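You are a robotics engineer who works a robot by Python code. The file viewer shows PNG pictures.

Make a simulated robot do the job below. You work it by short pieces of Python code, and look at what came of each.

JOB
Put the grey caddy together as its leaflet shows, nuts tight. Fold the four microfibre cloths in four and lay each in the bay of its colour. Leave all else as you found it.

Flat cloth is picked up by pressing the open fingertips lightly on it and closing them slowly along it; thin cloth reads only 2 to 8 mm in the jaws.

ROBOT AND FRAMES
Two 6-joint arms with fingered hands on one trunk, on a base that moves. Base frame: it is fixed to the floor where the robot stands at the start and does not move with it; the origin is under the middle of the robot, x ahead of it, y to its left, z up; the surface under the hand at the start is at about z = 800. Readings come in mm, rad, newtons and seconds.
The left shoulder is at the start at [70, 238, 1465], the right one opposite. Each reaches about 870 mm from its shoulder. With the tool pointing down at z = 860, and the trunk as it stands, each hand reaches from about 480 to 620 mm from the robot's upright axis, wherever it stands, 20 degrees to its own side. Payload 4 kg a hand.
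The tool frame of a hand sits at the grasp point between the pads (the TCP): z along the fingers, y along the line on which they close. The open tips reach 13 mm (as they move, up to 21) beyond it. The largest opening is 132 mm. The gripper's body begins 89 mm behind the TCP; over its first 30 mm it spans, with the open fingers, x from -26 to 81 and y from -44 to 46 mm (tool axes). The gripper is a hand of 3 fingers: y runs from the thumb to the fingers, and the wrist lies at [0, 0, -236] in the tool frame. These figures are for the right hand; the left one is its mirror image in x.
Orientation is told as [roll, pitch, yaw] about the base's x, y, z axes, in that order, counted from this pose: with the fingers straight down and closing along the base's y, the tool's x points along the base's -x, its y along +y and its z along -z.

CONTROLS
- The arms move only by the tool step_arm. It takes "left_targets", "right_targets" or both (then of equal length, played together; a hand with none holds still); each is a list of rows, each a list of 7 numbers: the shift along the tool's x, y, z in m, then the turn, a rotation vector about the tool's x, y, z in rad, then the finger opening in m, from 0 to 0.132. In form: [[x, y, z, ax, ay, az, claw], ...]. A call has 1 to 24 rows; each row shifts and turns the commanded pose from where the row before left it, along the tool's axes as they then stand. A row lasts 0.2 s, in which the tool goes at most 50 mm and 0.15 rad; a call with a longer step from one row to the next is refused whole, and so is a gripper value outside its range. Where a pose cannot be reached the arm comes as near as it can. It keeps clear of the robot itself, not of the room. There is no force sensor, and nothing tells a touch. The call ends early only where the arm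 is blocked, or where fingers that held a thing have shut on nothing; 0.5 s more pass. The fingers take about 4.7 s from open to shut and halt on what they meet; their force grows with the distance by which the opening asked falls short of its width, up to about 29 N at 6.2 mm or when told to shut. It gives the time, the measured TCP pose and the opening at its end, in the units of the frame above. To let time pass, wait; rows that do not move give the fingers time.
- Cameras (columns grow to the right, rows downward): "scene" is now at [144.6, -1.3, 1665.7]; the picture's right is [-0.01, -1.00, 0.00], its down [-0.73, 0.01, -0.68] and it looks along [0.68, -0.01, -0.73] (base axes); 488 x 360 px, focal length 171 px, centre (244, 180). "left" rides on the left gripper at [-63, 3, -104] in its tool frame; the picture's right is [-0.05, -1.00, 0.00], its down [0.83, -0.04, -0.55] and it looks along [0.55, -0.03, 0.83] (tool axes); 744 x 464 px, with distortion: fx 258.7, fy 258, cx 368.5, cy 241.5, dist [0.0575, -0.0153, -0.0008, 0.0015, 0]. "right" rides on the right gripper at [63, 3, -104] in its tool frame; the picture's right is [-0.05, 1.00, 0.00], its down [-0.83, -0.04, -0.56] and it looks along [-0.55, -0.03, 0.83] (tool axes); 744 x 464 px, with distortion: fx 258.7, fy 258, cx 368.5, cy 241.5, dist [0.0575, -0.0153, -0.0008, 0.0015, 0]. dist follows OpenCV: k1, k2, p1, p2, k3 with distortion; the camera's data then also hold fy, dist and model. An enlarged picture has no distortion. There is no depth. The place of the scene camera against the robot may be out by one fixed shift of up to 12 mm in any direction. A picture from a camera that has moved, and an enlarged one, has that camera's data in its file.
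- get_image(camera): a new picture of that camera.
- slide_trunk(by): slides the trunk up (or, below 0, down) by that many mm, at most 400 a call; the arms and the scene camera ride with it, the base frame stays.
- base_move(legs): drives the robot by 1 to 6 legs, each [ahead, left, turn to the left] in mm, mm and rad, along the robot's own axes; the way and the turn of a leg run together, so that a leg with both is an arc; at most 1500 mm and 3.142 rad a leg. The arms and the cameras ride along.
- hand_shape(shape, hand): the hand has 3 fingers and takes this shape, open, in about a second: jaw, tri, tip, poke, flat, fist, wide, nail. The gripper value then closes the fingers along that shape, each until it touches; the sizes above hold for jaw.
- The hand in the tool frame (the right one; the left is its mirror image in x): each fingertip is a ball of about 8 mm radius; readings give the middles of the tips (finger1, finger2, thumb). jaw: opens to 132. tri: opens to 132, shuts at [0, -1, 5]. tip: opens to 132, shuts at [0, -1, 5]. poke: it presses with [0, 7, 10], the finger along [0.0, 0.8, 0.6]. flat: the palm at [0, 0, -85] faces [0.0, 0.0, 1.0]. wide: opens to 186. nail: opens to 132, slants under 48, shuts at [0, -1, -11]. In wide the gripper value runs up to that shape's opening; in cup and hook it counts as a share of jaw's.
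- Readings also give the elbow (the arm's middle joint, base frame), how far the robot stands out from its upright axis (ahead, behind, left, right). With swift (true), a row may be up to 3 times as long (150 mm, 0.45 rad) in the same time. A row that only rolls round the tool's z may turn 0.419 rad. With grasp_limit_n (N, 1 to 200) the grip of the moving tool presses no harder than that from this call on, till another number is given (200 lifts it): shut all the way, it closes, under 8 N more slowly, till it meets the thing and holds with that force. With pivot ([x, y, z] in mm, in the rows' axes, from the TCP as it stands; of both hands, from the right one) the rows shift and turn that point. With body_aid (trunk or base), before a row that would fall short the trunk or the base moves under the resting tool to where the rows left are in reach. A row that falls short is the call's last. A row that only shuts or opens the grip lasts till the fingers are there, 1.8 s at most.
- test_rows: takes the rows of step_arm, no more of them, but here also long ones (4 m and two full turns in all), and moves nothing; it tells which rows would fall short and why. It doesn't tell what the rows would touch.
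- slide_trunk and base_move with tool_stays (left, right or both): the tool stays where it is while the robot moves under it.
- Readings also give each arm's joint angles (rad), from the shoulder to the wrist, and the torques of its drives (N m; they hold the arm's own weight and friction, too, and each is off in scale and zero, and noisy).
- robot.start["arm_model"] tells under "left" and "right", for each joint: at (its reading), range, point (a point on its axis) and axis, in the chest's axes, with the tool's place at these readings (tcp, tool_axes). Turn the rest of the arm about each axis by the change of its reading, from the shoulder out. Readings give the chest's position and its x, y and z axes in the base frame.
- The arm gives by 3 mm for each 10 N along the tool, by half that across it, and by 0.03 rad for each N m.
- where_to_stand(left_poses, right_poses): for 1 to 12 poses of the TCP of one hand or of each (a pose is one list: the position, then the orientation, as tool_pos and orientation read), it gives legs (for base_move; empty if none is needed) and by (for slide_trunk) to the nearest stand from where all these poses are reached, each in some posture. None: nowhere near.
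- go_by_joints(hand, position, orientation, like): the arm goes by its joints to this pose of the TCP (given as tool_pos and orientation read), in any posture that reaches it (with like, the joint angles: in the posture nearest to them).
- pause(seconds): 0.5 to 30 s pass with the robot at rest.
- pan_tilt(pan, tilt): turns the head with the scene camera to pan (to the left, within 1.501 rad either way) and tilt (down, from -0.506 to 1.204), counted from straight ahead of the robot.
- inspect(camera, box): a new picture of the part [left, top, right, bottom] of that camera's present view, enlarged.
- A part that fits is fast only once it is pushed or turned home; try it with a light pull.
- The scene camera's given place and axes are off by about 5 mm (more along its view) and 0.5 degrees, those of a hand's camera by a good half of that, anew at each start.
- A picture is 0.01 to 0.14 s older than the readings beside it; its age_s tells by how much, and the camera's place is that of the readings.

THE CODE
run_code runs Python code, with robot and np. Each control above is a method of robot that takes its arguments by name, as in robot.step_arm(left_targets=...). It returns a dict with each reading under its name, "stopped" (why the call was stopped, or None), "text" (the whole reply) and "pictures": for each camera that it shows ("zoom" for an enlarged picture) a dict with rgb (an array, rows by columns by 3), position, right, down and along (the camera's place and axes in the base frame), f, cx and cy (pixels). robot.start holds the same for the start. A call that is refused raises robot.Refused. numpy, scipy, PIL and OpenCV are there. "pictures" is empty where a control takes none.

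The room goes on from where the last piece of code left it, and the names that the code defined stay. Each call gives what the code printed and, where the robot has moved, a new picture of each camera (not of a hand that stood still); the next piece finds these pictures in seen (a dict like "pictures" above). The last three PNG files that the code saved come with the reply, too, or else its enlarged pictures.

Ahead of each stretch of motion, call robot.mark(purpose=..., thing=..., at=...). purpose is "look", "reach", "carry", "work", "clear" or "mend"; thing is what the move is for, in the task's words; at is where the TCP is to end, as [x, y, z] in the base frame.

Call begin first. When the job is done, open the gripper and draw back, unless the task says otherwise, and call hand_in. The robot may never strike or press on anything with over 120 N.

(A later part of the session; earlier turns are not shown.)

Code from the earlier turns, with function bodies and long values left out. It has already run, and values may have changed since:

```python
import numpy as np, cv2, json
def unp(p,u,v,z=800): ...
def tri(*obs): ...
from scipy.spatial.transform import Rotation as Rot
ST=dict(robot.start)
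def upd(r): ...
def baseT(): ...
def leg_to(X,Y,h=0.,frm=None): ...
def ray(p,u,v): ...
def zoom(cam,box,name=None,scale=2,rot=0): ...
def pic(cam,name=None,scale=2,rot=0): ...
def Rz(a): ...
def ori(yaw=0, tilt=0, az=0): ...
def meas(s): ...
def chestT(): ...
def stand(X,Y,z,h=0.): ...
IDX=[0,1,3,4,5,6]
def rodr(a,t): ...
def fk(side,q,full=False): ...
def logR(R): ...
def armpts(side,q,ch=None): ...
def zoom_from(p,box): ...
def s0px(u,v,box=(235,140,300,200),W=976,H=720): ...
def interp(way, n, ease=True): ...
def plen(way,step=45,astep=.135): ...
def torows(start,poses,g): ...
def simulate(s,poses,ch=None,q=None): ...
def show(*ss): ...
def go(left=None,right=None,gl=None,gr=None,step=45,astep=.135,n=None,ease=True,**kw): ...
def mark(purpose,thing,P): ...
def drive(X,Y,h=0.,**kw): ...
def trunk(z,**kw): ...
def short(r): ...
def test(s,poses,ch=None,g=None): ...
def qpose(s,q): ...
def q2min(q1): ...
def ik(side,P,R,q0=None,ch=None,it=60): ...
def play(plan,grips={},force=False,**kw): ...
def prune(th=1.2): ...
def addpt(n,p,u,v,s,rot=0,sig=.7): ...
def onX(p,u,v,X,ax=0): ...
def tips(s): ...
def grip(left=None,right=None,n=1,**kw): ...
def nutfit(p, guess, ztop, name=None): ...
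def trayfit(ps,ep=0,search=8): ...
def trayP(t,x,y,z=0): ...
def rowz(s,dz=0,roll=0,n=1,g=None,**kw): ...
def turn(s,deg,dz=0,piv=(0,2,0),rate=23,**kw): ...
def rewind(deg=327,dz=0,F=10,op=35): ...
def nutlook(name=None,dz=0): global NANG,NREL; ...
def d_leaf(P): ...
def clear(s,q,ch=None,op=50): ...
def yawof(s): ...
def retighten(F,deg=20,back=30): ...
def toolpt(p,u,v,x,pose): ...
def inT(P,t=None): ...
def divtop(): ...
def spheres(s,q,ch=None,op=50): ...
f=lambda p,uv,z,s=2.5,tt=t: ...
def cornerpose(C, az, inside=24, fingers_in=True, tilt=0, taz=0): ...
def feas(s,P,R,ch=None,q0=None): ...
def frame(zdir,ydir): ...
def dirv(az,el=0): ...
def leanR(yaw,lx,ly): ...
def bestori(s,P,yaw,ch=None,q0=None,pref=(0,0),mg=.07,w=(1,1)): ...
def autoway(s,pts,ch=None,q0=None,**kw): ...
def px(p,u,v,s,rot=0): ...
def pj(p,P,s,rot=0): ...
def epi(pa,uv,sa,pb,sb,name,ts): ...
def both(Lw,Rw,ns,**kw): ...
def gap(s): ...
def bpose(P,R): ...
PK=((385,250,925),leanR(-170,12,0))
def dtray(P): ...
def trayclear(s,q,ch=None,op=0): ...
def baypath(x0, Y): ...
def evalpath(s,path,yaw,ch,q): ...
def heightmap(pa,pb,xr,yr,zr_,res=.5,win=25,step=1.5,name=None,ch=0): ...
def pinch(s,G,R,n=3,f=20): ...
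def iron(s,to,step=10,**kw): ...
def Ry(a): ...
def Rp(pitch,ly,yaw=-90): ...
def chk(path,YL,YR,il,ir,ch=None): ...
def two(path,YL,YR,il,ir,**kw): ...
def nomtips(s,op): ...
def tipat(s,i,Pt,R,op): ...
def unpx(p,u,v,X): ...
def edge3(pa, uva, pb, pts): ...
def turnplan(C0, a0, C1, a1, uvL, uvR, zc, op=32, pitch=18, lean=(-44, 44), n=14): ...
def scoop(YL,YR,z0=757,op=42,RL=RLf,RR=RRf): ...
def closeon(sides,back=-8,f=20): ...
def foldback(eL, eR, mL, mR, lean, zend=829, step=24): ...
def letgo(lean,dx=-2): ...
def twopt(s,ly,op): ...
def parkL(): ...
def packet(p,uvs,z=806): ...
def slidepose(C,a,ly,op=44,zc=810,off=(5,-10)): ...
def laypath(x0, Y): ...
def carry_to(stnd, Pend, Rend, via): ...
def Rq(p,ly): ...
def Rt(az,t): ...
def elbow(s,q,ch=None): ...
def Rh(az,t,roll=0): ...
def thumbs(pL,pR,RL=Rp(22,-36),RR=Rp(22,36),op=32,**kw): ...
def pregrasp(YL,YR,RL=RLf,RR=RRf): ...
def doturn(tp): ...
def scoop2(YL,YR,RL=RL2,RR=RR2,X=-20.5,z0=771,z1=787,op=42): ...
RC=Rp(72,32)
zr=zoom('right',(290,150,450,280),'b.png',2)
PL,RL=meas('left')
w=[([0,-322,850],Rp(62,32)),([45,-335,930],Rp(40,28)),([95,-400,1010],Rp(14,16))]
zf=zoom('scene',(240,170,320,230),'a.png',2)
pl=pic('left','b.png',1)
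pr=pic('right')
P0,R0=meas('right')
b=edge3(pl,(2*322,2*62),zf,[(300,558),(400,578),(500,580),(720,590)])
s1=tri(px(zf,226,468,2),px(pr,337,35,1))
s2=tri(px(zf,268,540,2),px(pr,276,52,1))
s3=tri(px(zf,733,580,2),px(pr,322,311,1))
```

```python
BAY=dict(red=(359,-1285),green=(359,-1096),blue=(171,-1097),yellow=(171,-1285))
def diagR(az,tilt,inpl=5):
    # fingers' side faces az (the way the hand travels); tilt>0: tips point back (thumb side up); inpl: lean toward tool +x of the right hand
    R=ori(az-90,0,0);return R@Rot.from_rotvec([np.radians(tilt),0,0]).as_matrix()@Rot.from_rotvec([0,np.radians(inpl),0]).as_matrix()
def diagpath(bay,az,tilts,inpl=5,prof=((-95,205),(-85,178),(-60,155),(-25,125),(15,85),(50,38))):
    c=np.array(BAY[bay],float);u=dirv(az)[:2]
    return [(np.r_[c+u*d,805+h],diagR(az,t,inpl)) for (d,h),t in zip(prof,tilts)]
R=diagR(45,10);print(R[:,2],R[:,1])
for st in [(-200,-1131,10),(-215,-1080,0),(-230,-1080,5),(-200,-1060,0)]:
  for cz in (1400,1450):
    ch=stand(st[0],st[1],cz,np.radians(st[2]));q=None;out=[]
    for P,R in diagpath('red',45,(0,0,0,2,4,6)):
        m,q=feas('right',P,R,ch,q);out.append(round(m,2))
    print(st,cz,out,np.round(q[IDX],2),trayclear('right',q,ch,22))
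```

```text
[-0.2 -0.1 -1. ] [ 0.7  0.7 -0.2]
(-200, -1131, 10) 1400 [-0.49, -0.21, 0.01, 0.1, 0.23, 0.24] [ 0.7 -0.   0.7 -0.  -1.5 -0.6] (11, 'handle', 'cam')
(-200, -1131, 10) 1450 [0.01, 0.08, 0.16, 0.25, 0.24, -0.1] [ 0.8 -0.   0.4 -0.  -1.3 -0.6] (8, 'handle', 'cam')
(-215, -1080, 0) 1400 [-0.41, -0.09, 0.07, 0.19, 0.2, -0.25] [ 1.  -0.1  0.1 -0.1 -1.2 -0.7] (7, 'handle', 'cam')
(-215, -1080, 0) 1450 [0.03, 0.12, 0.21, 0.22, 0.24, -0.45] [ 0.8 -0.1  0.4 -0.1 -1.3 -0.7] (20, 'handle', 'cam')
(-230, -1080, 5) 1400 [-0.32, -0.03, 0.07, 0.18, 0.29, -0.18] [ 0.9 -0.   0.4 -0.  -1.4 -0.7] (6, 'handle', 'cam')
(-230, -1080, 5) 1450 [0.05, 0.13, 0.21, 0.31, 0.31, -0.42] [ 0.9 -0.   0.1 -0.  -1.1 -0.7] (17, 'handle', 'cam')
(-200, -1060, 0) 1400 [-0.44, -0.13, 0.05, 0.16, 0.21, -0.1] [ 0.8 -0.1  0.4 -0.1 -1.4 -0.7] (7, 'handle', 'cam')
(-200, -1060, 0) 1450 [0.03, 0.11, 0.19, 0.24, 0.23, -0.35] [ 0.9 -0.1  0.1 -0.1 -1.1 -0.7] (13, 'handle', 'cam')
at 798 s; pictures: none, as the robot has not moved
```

```python
for st in [(-200,-1131,10),(-195,-1110,8)]:
  for cz in (1400,1430):
    ch=stand(st[0],st[1],cz,np.radians(st[2]));q=None;out=[];cl=[]
    for P,R in diagpath('red',45,(-9,-6,-3,0,0,0),inpl=7):
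        m,q=feas('right',P,R,ch,q);out.append(round(m,2));cl.append(trayclear('right',q,ch,20)[0])
    print(st,cz,out,cl,trayclear('right',q,ch,22),clear('right',q,ch))
print(ST['chest position'],parkL()[0],ST.get('robot stands out'), [k for k in ST])
```

```text
(-200, -1131, 10) 1400 [0.07, 0.05, 0.05, 0.11, 0.26, 0.25] [127, 102, 85, 69, 55, 10] (10, 'handle', 'cam') leaflet 245 (cam) wall 240 (fore0)
(-200, -1131, 10) 1430 [0.14, 0.13, 0.13, 0.2, 0.26, 0.27] [127, 102, 85, 69, 55, 10] (10, 'handle', 'cam') leaflet 245 (cam) wall 240 (fore0)
(-195, -1110, 8) 1400 [0.07, 0.05, 0.05, 0.11, 0.26, 0.25] [127, 102, 85, 69, 55, 10] (10, 'handle', 'cam') leaflet 245 (cam) wall 240 (fore0)
(-195, -1110, 8) 1430 [0.14, 0.13, 0.13, 0.2, 0.26, 0.27] [127, 102, 85, 69, 55, 10] (10, 'handle', 'cam') leaflet 245 (cam) wall 240 (fore0)
[-86.9, -165.3, 1399.6] [-57.6   5.6 984.6] None ['stopped', 'text', 't', 'left_tool_pos', 'left_orientation', 'left_grip_width', 'left_shape', 'left_fingertips', 'left_joint angles', 'left_joint torques', 'left_elbow', 'right_tool_pos', 'right_orientation', 'right_grip_width', 'right_shape', 'right_fingertips', 'right_joint angles', 'right_joint torques', 'right_elbow', 'trunk travel left (down, up)', 'robot x, y, heading', 'stands out', 'chest position', 'chest axes', 'head pan, tilt', 'pictures', 'arm_model', 'taken', 'left hand out of reach, approached as far as the arm can', "left joints allow a turn about the tool's z of", "right joints allow a turn about the tool's z of", 'cut short', 'right hand out of reach, approached as far as the arm can']
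at 798 s; pictures: none, as the robot has not moved
```

```python
stR=(-200,-1131,np.radians(10))
mark('carry','folded red cloth',[285,-1359,1045])
c=np.array(BAY['red'],float);Pend=np.r_[c+dirv(45)[:2]*-100,1042];Rend=diagR(45,-11,7)
print(feas('right',Pend,Rend,stand(-200,-1131,1430,np.radians(10)))[0])
trunk(1430)
M=Rz(stR[2]).T;Pb,Rb=bpose(M@(Pend-[stR[0],stR[1],0]),M@Rend);print(Pb)
go(right=[(Pb,Rb)],left=[parkL()],step=30)
def driveto(stnd,via=[]):
    legs=[];frm=baseT()
    for w in via+[stnd]: legs.append(leg_to(*w,frm=frm));frm=w
    upd(robot.base_move(legs=legs));print('base',np.round(baseT(),3))
driveto(stR,[(-385,-1131,np.radians(10))])
show();print(gap('right'))
ps=pic('scene','a.png',2);pr=pic('right','b.png',2)
```

```text
0.13034363409185667
[  -1.  -550.5 1042. ]
base [ -198.9 -1130.      0.2]
left [ 134.2 -817.2 1014.8] rpy [   2.4   11.7 -159.7] grip 30.2 q [-0.18, 0.09, 2.29, 0.09, -1.9, -1.33]
right [  288.4 -1354.3  1041.9] rpy [ 11.2   7.  -43.2] grip 5.7 q [0.09, 0.57, 1.98, 0.83, -1.86, -0.32]
[22.5 21.1 18. ]
at 810 s; pictures: scene, right, left, a.png, b.png
```

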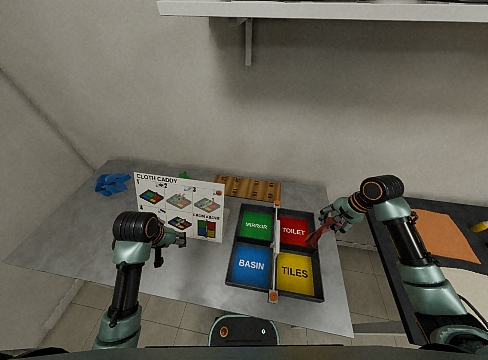

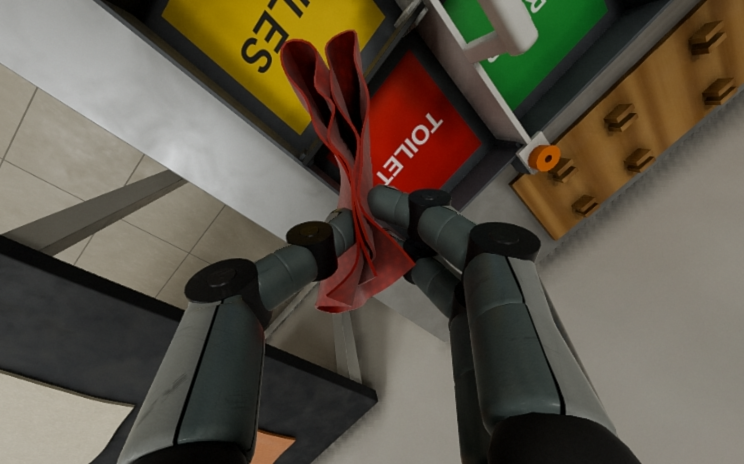

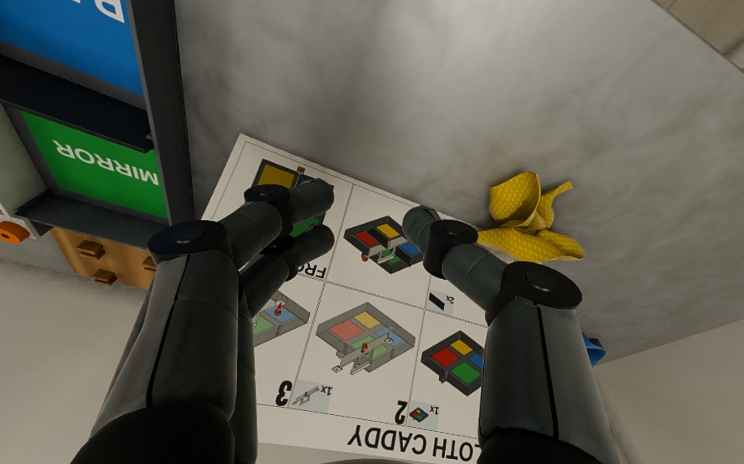

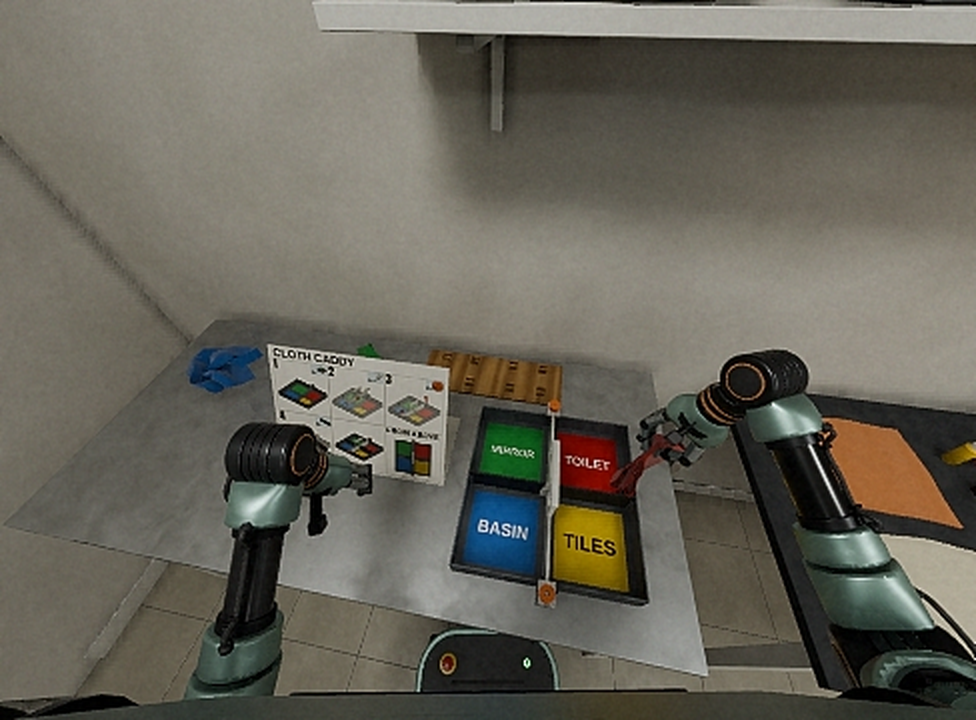

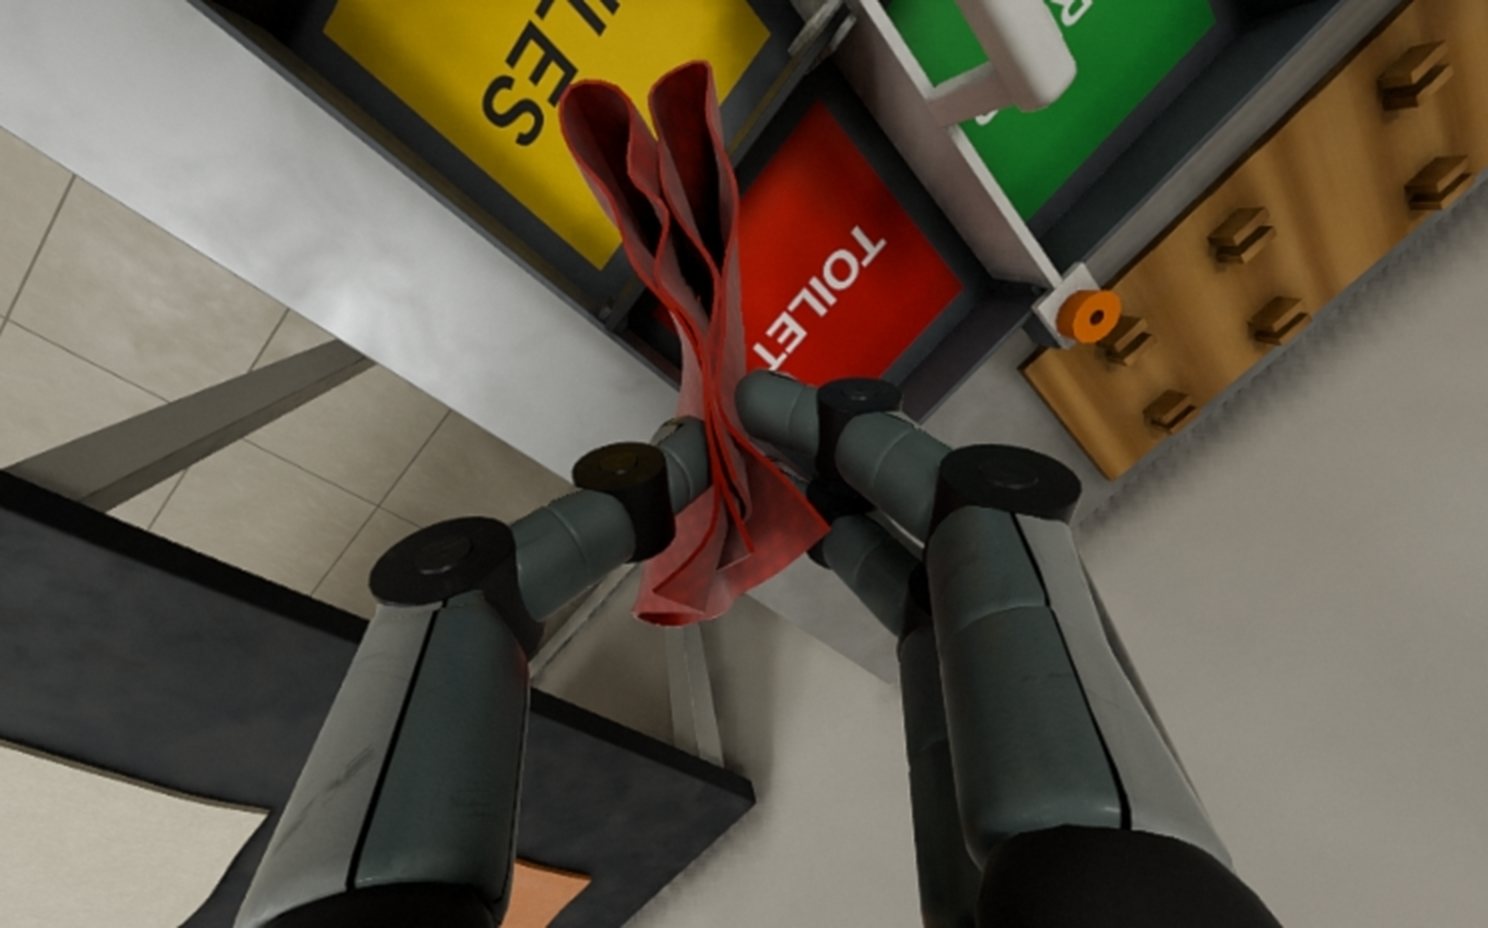

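```python
for uv in[(822,100),(962,287),(770,34),(600,270)]: print(unp(*px(pr,*uv,2),805))
print('handle end',unp(*px(pr,1050,95,2),935))
zf=zoom('scene',(270,200,350,260),'a.png',2)
print(pj(zf,[meas('right')[0]+[0,0,-160],meas('right')[0]+[15,15,-158]],2))
```

```text
[  285.6 -1209.4   805. ]
[  431.8 -1210.4   805. ]
[  245.1 -1210.6   805. ]
[  245.8 -1360.    805. ]
handle end [  331.5 -1194.8   935. ]
[[535. 492.]
 [490. 444.]]
at 811 s; pictures: a.png
```

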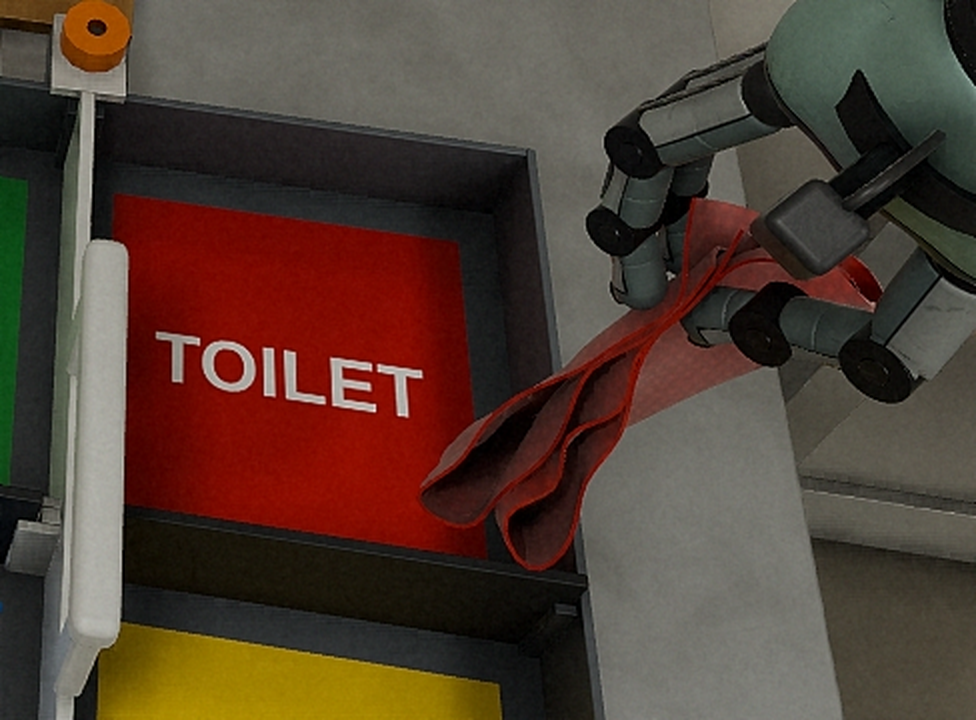

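```python
def diagpath(bay,az,tilts,inpls,prof):
    c=np.array(BAY[bay],float);u=dirv(az)[:2]
    return [(np.r_[c+u*d,805+h],diagR(az,t,i)) for (d,h),t,i in zip(prof,tilts,inpls)]
prof=((-102,195),(-88,168),(-60,146),(-25,120),(15,84),(48,42))
W=diagpath('red',45,(-5,-2,0,2,2,2),(6,5,5,6,8,11),prof)
print(simulate('right',interp([meas('right')]+W,14))[:2])
mark('carry','folded red cloth into the red bay',W[-1][0])
go(right=W[:4],step=20)
zf=zoom('scene',(265,200,345,260),'a.png',2);pr=pic('right','b.png',2)
```

```text
(0.039503286931875145, 0.08203458342888115)
at 814 s; pictures: scene, right, a.png, b.png
```

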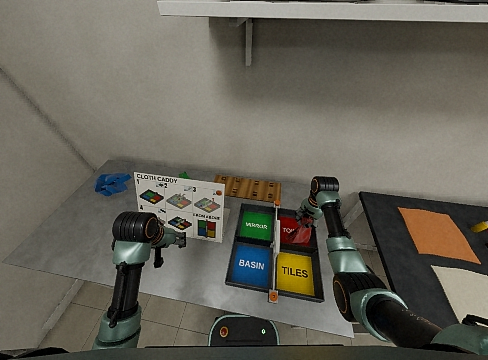

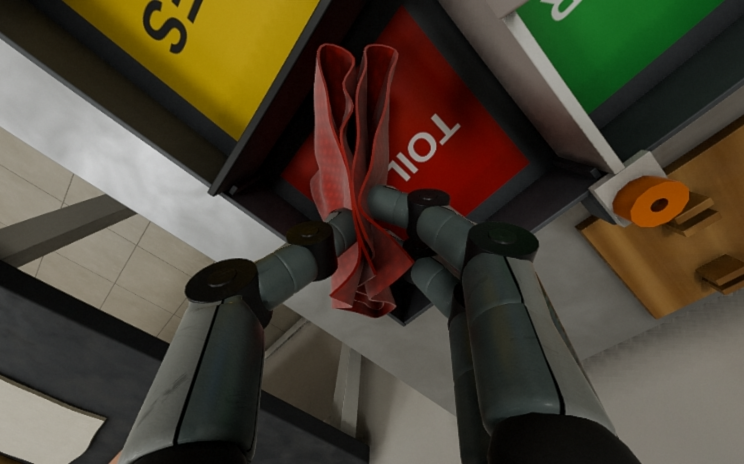

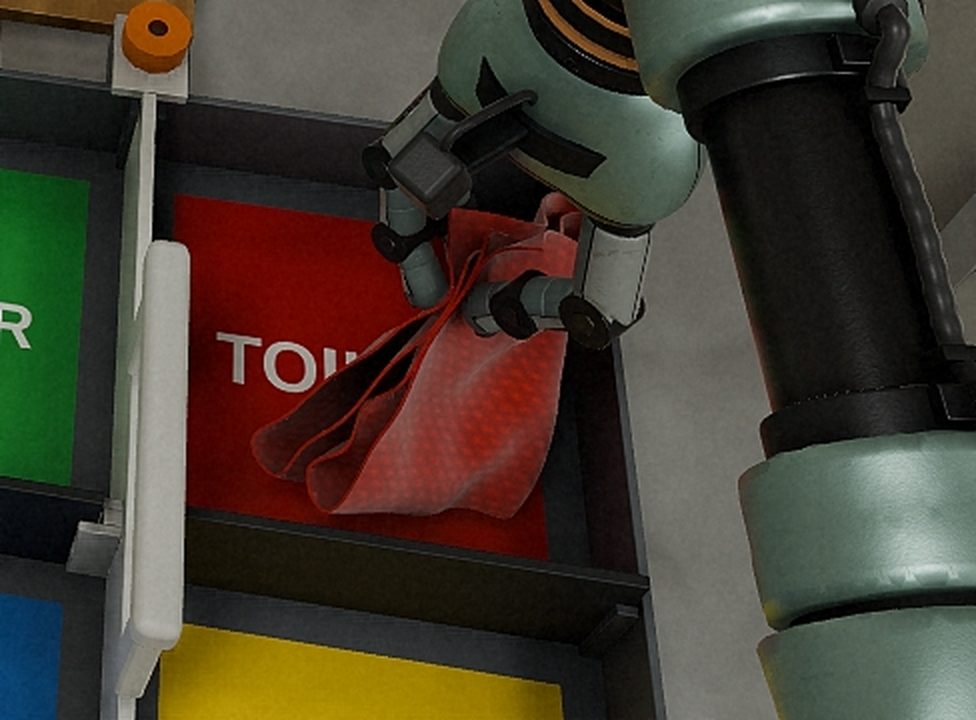

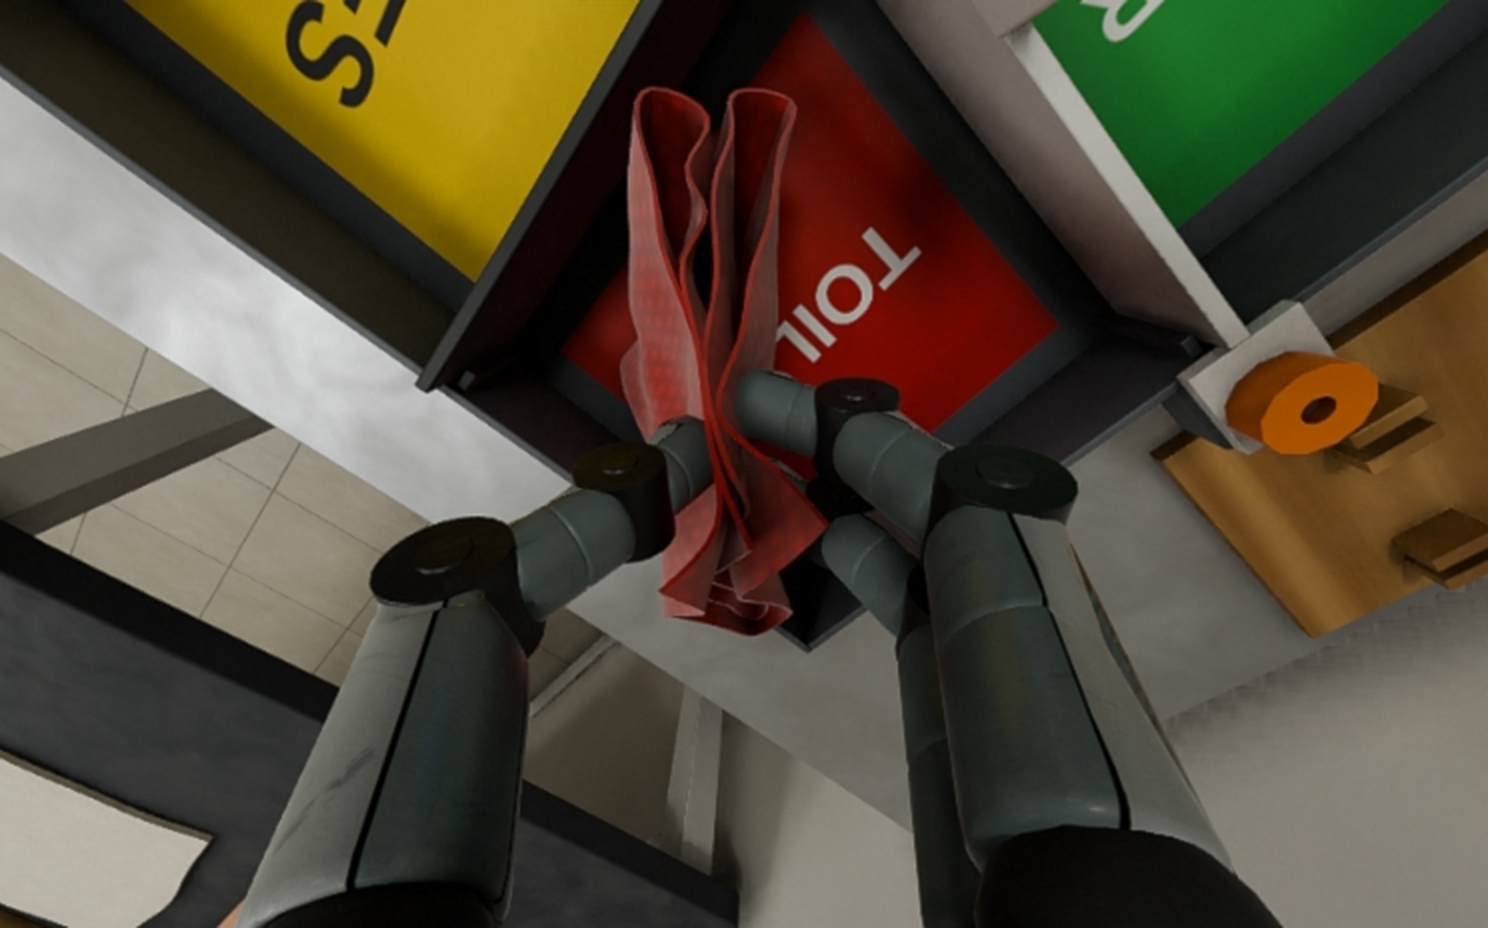

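```python
print(unp(*px(zf,512,517,2),807))
go(right=W[4:],step=18)
show('right');print(gap('right'))
zf=zoom('scene',(265,200,345,260),'a.png',2);pr=pic('right','b.png',2)
```

```text
[  307.9 -1346.    807. ]
right [  393.7 -1251.3   845.9] rpy [ -2.2  10.7 -45.6] grip 3.6 q [0.7, 0.03, 0.56, 0.16, -1.4, -0.66]
[20.8 20.2 16.4]
at 815 s; pictures: scene, right, a.png, b.png
```

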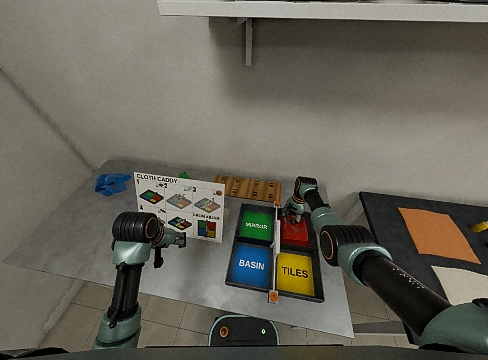

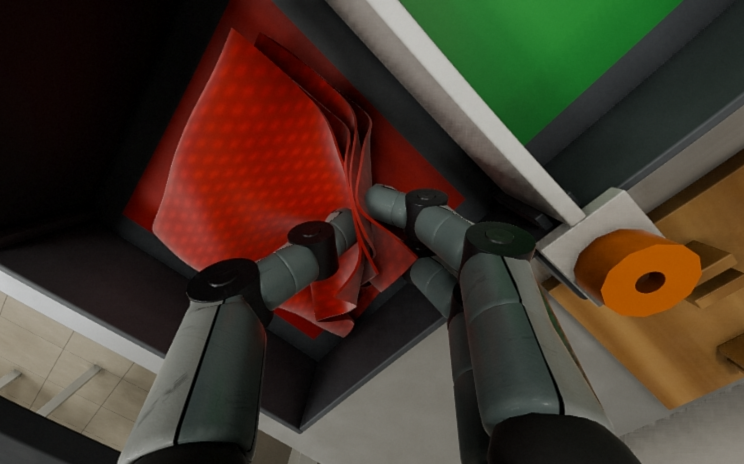

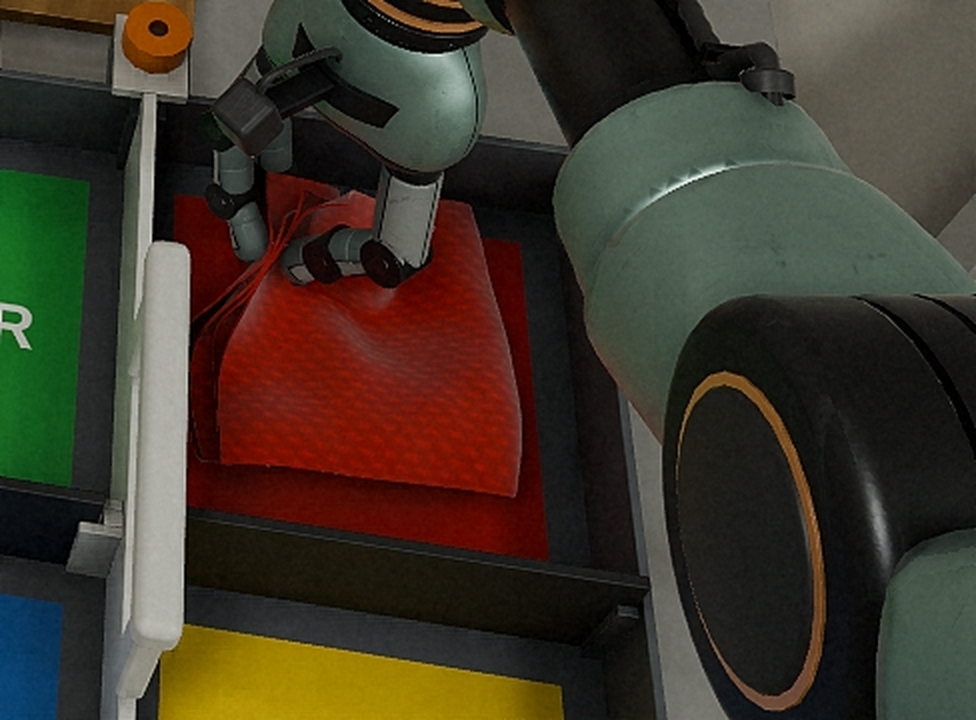

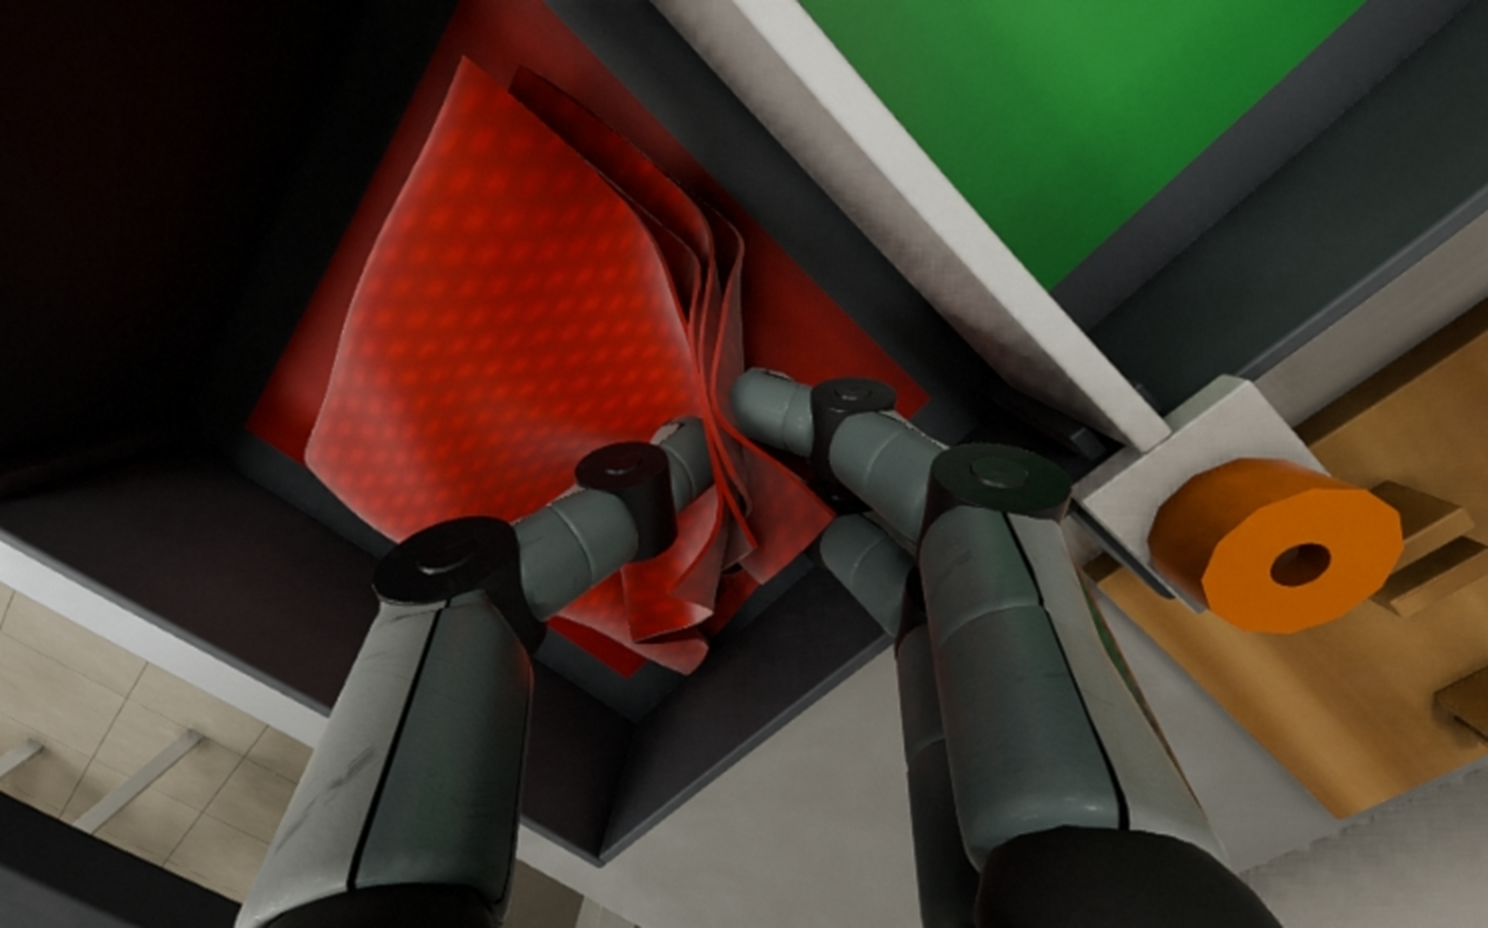

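```python
P0,R0=meas('right')
R1=diagR(45,2,15)
w=[(P0+[-12,-2,0],R1)]
m,q=feas('right',*w[0],None,ST['right_joint angles']);print(m,trayclear('right',q,None,20))
go(right=w,n=3)
P1=w[0][0]
mark('clear','red cloth',P1+[10,0,120])
go(right=[(P1+[2,2,2],R1)],n=3,gr=[10,16,20])
w=[(P1+[12,12,14],R1),(P1+[24,20,34],R1),(P1+[20,0,110],diagR(45,-6,12))]
q=None
for P,R in w: m,q=feas('right',P,R,None,ST['right_joint angles']);print(round(m,2),trayclear('right',q,None,20))
go(right=w,step=20)
zf=zoom('scene',(265,200,345,260),'a.png',2);pr=pic('right','b.png',2)
```

```text
0.3296798316591609 (23, 'handle', 'cam')
0.32 (18, 'plate', 'finger')
0.3 (17, 'nutF', 'finger')
0.26 (69, 'handle', 'finger')
at 819 s; pictures: scene, right, a.png, b.png
```

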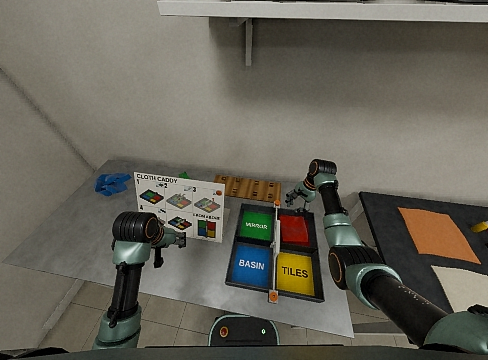

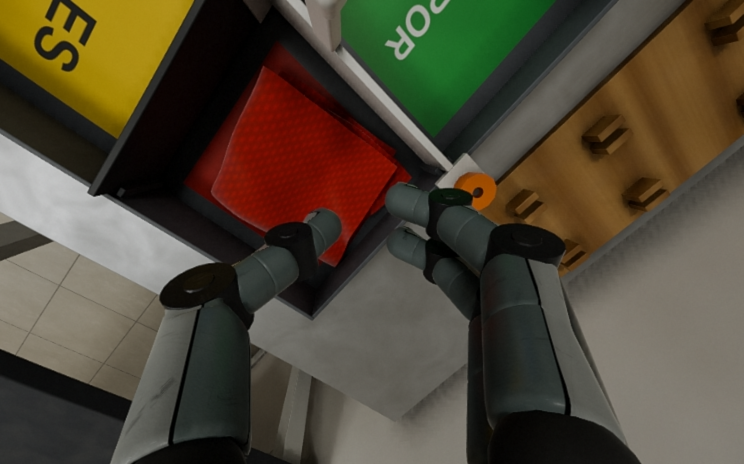

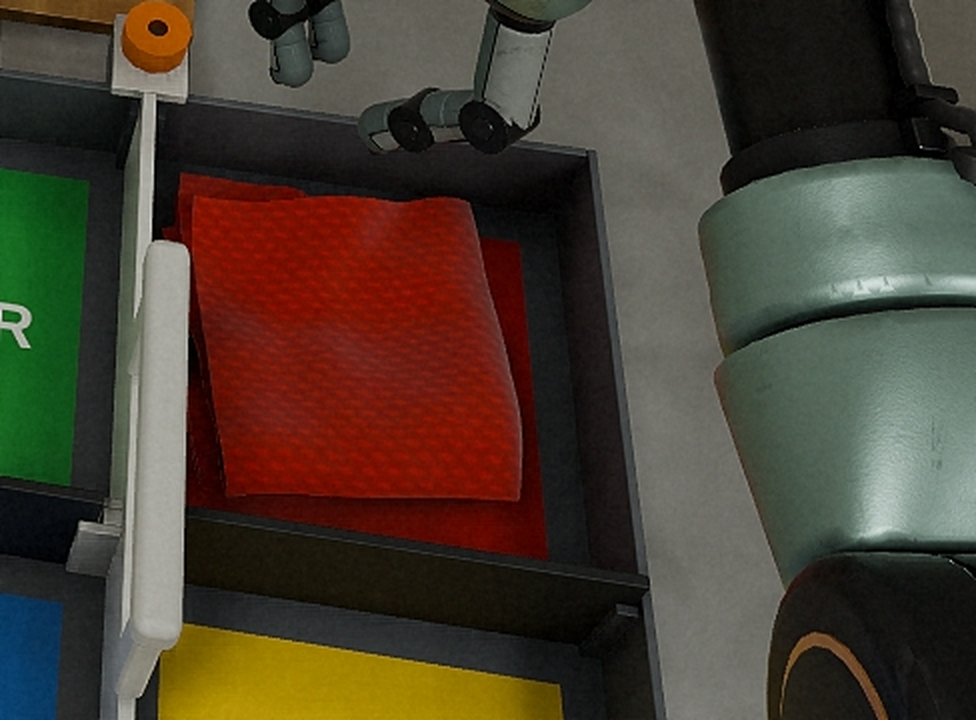

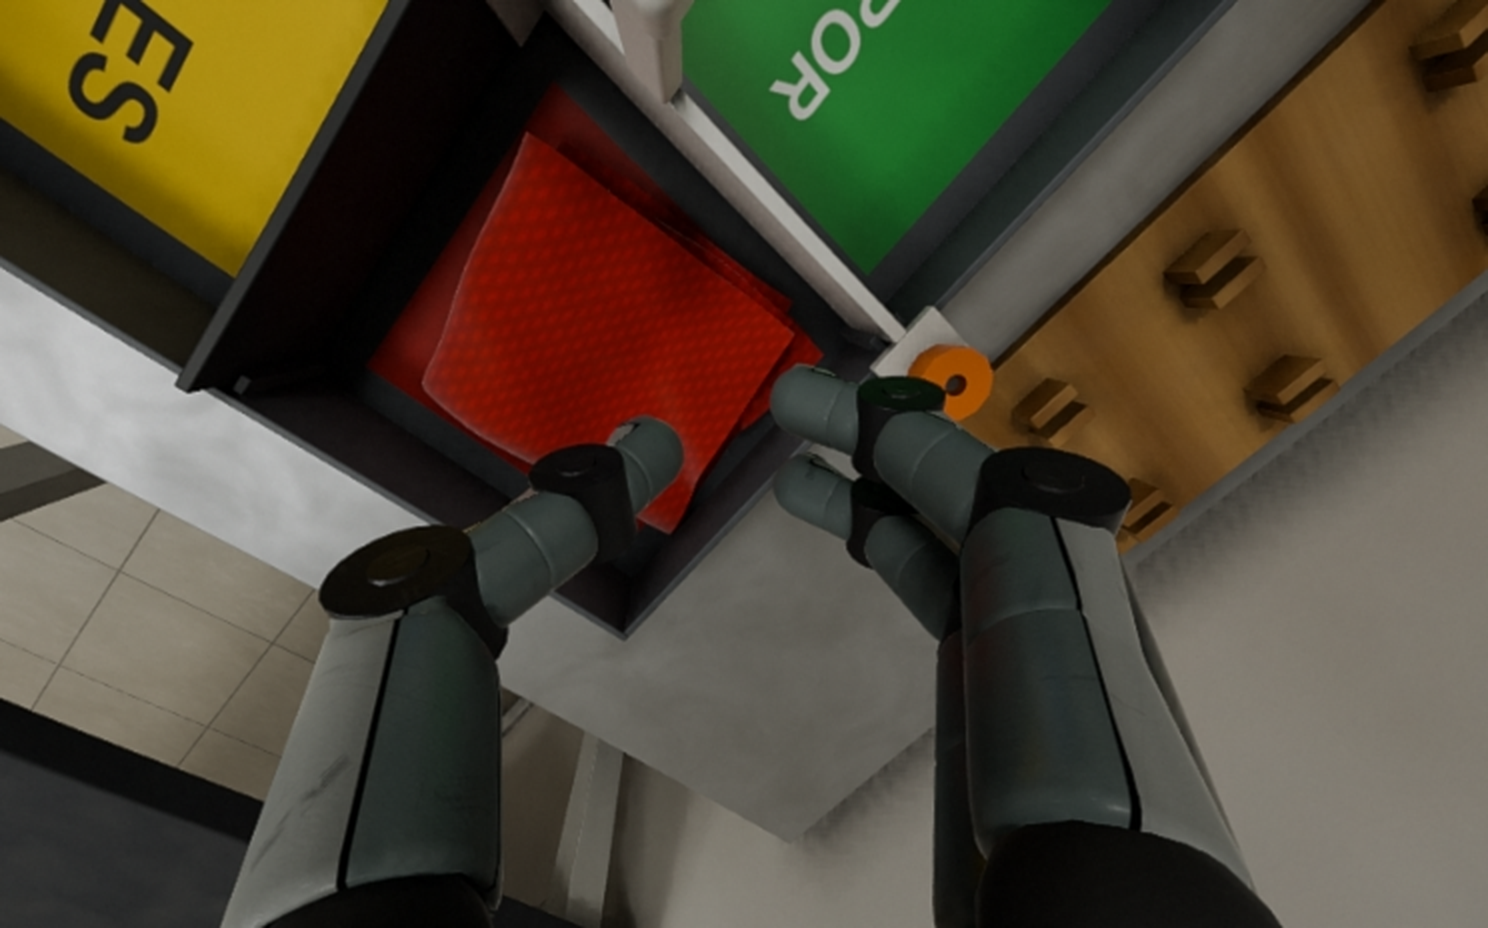

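```python
zlY=zoom('left',(460,155,600,275),'a.png',2)
print(unp(*px(zlY,744,460,2),810))
```

```text
[ 193.6 -560.5  810. ]
at 819 s; pictures: a.png
```

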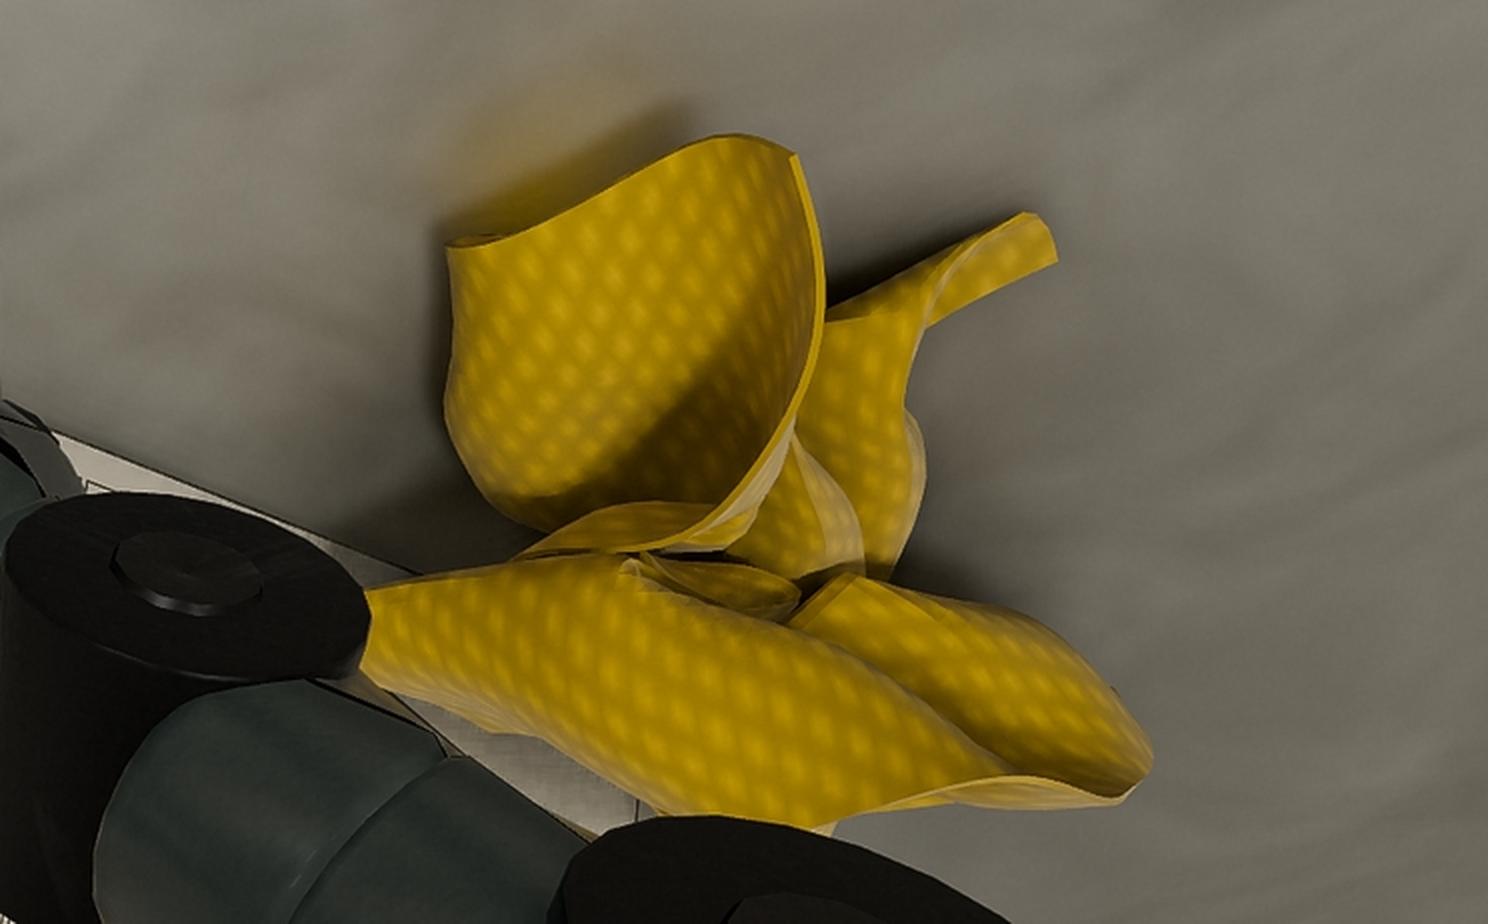

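```python
mark('reach','yellow cloth',[100,-560,1000])
Pp,Rpk=bpose((440,-260,1035),Rp(14,8))
print(simulate('right',interp([meas('right'),(Pp,Rpk)],8))[:2])
go(right=[(Pp,Rpk)],step=40)
driveto((-441,-240,0),[(-385,-1100,np.radians(10))])
trunk(1400)
show()
zf=zoom('scene',(270,185,330,230),'a.png',2);pr=pic('right','b.png',2)
```

```text
(0.013907715591620089, 0.16022389061974684)
base [-441.2 -237.7    0. ]
left [-63.1  12.7 986.3] rpy [   2.4   11.7 -169.5] grip 30.2 q [-0.18, 0.09, 2.29, 0.09, -1.9, -1.33]
right [  -3.6 -497.7 1005.9] rpy [ 14.3   7.5 -87.9] grip 21.8 q [-0.01, 0.33, 2.15, 0.47, -1.83, 0.22]
at 828 s; pictures: scene, right, left, a.png, b.png
```

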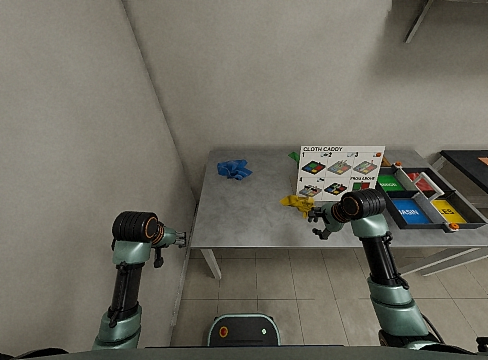

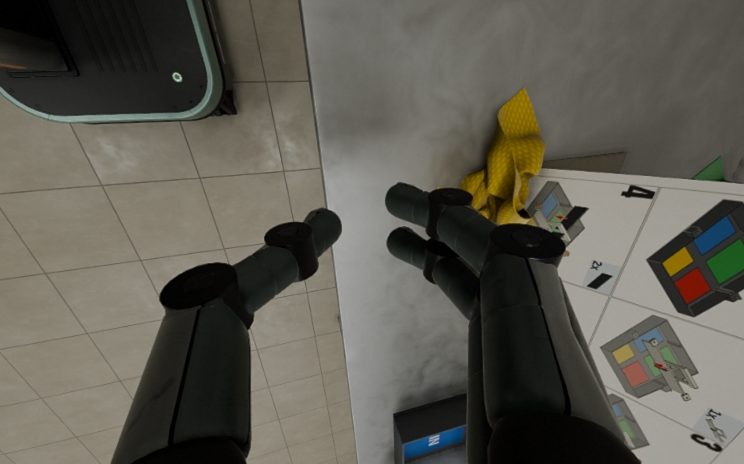

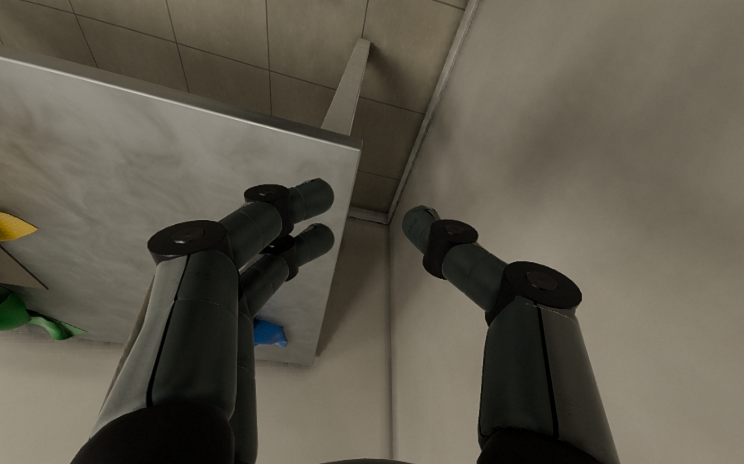

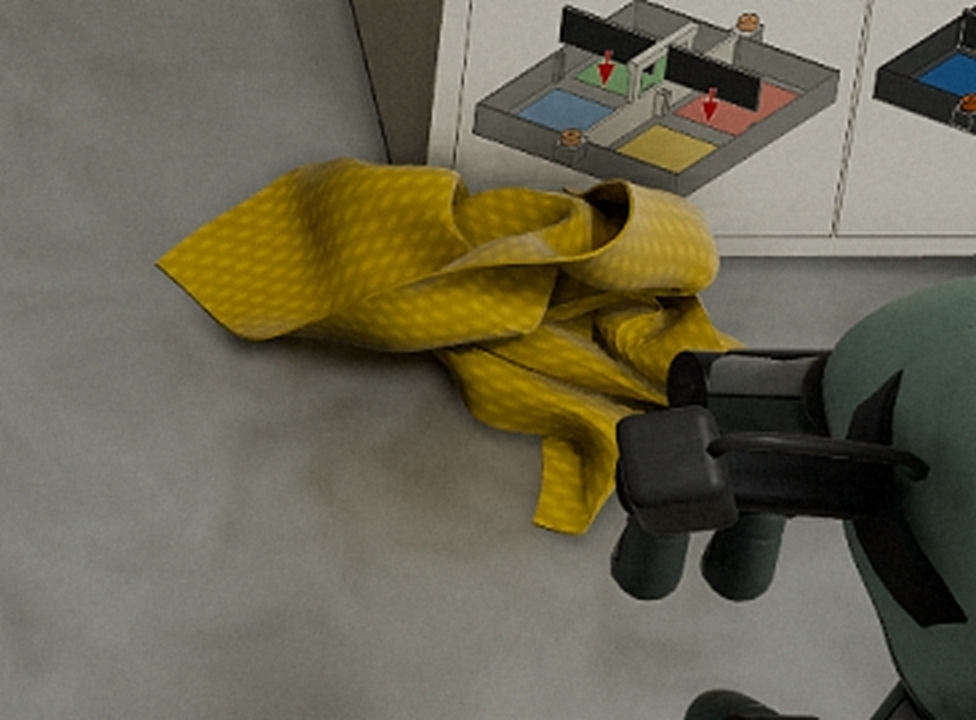

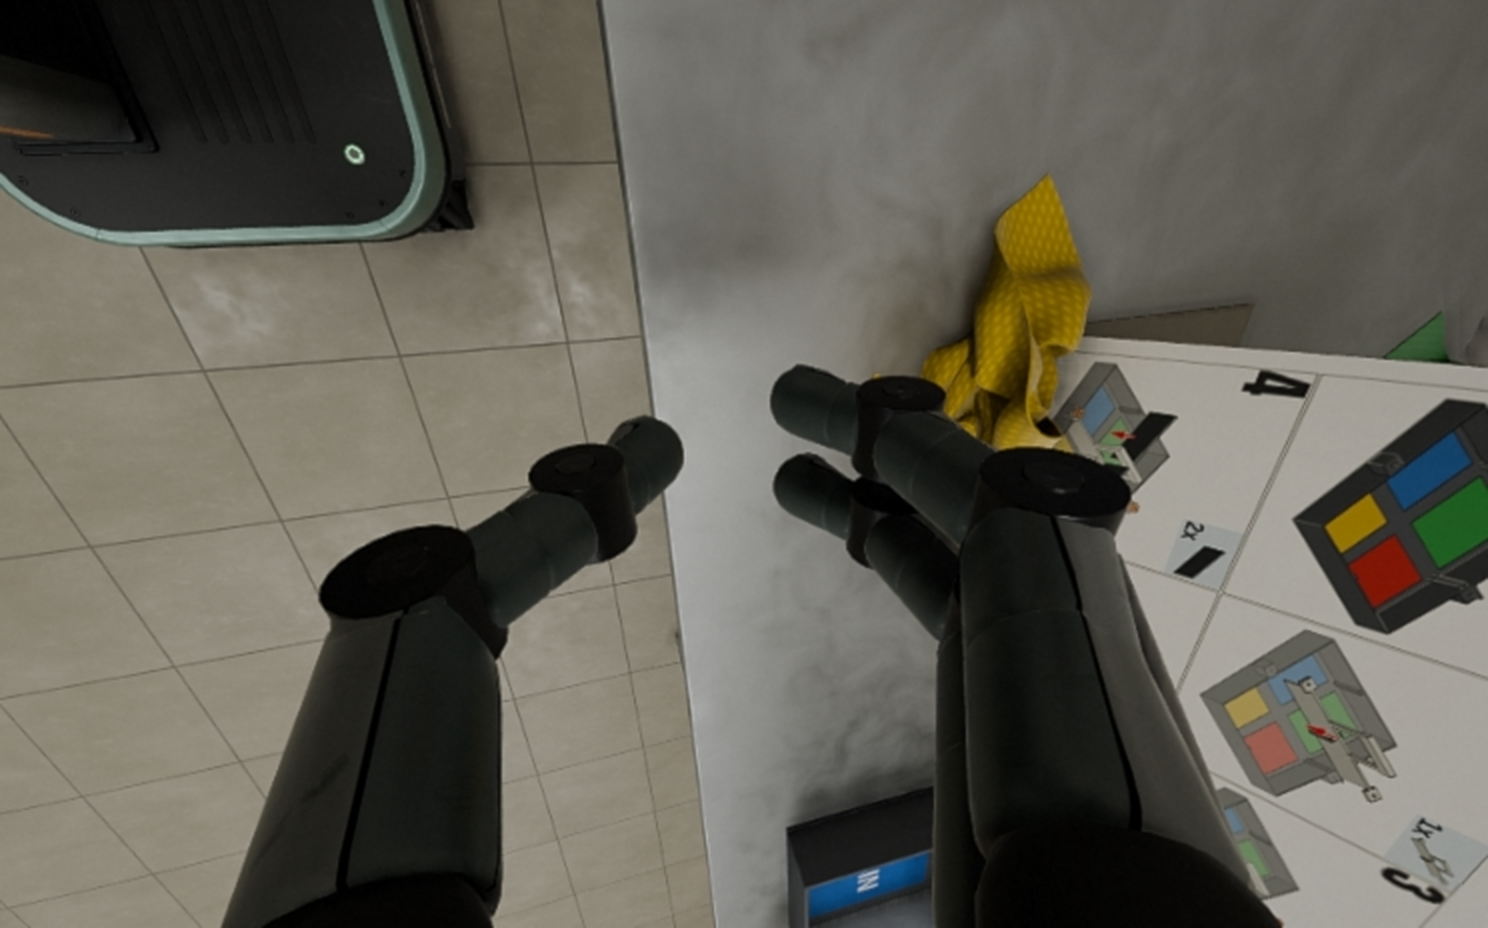

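```python
o,d=ray(*px(zlY,795,155,2))
for z in(810,830,850): print(o+d*(z-o[2])/d[2])
w=[([70,-690,915],Rp(22,14))]
print(simulate('right',interp([meas('right')]+w,6))[:2])
go(right=w,gr=22)
zf=zoom('scene',(272,187,332,232),'a.png',2);pr=pic('right');zr=zoom('right',(380,0,640,200),'b.png',2)
```

```text
[ 143.4 -601.9  810. ]
[ 137.7 -618.5  830. ]
[ 131.9 -635.   850. ]
(0.03229761817910958, 0.2921173967686841)
at 830 s; pictures: scene, right, a.png, b.png
```

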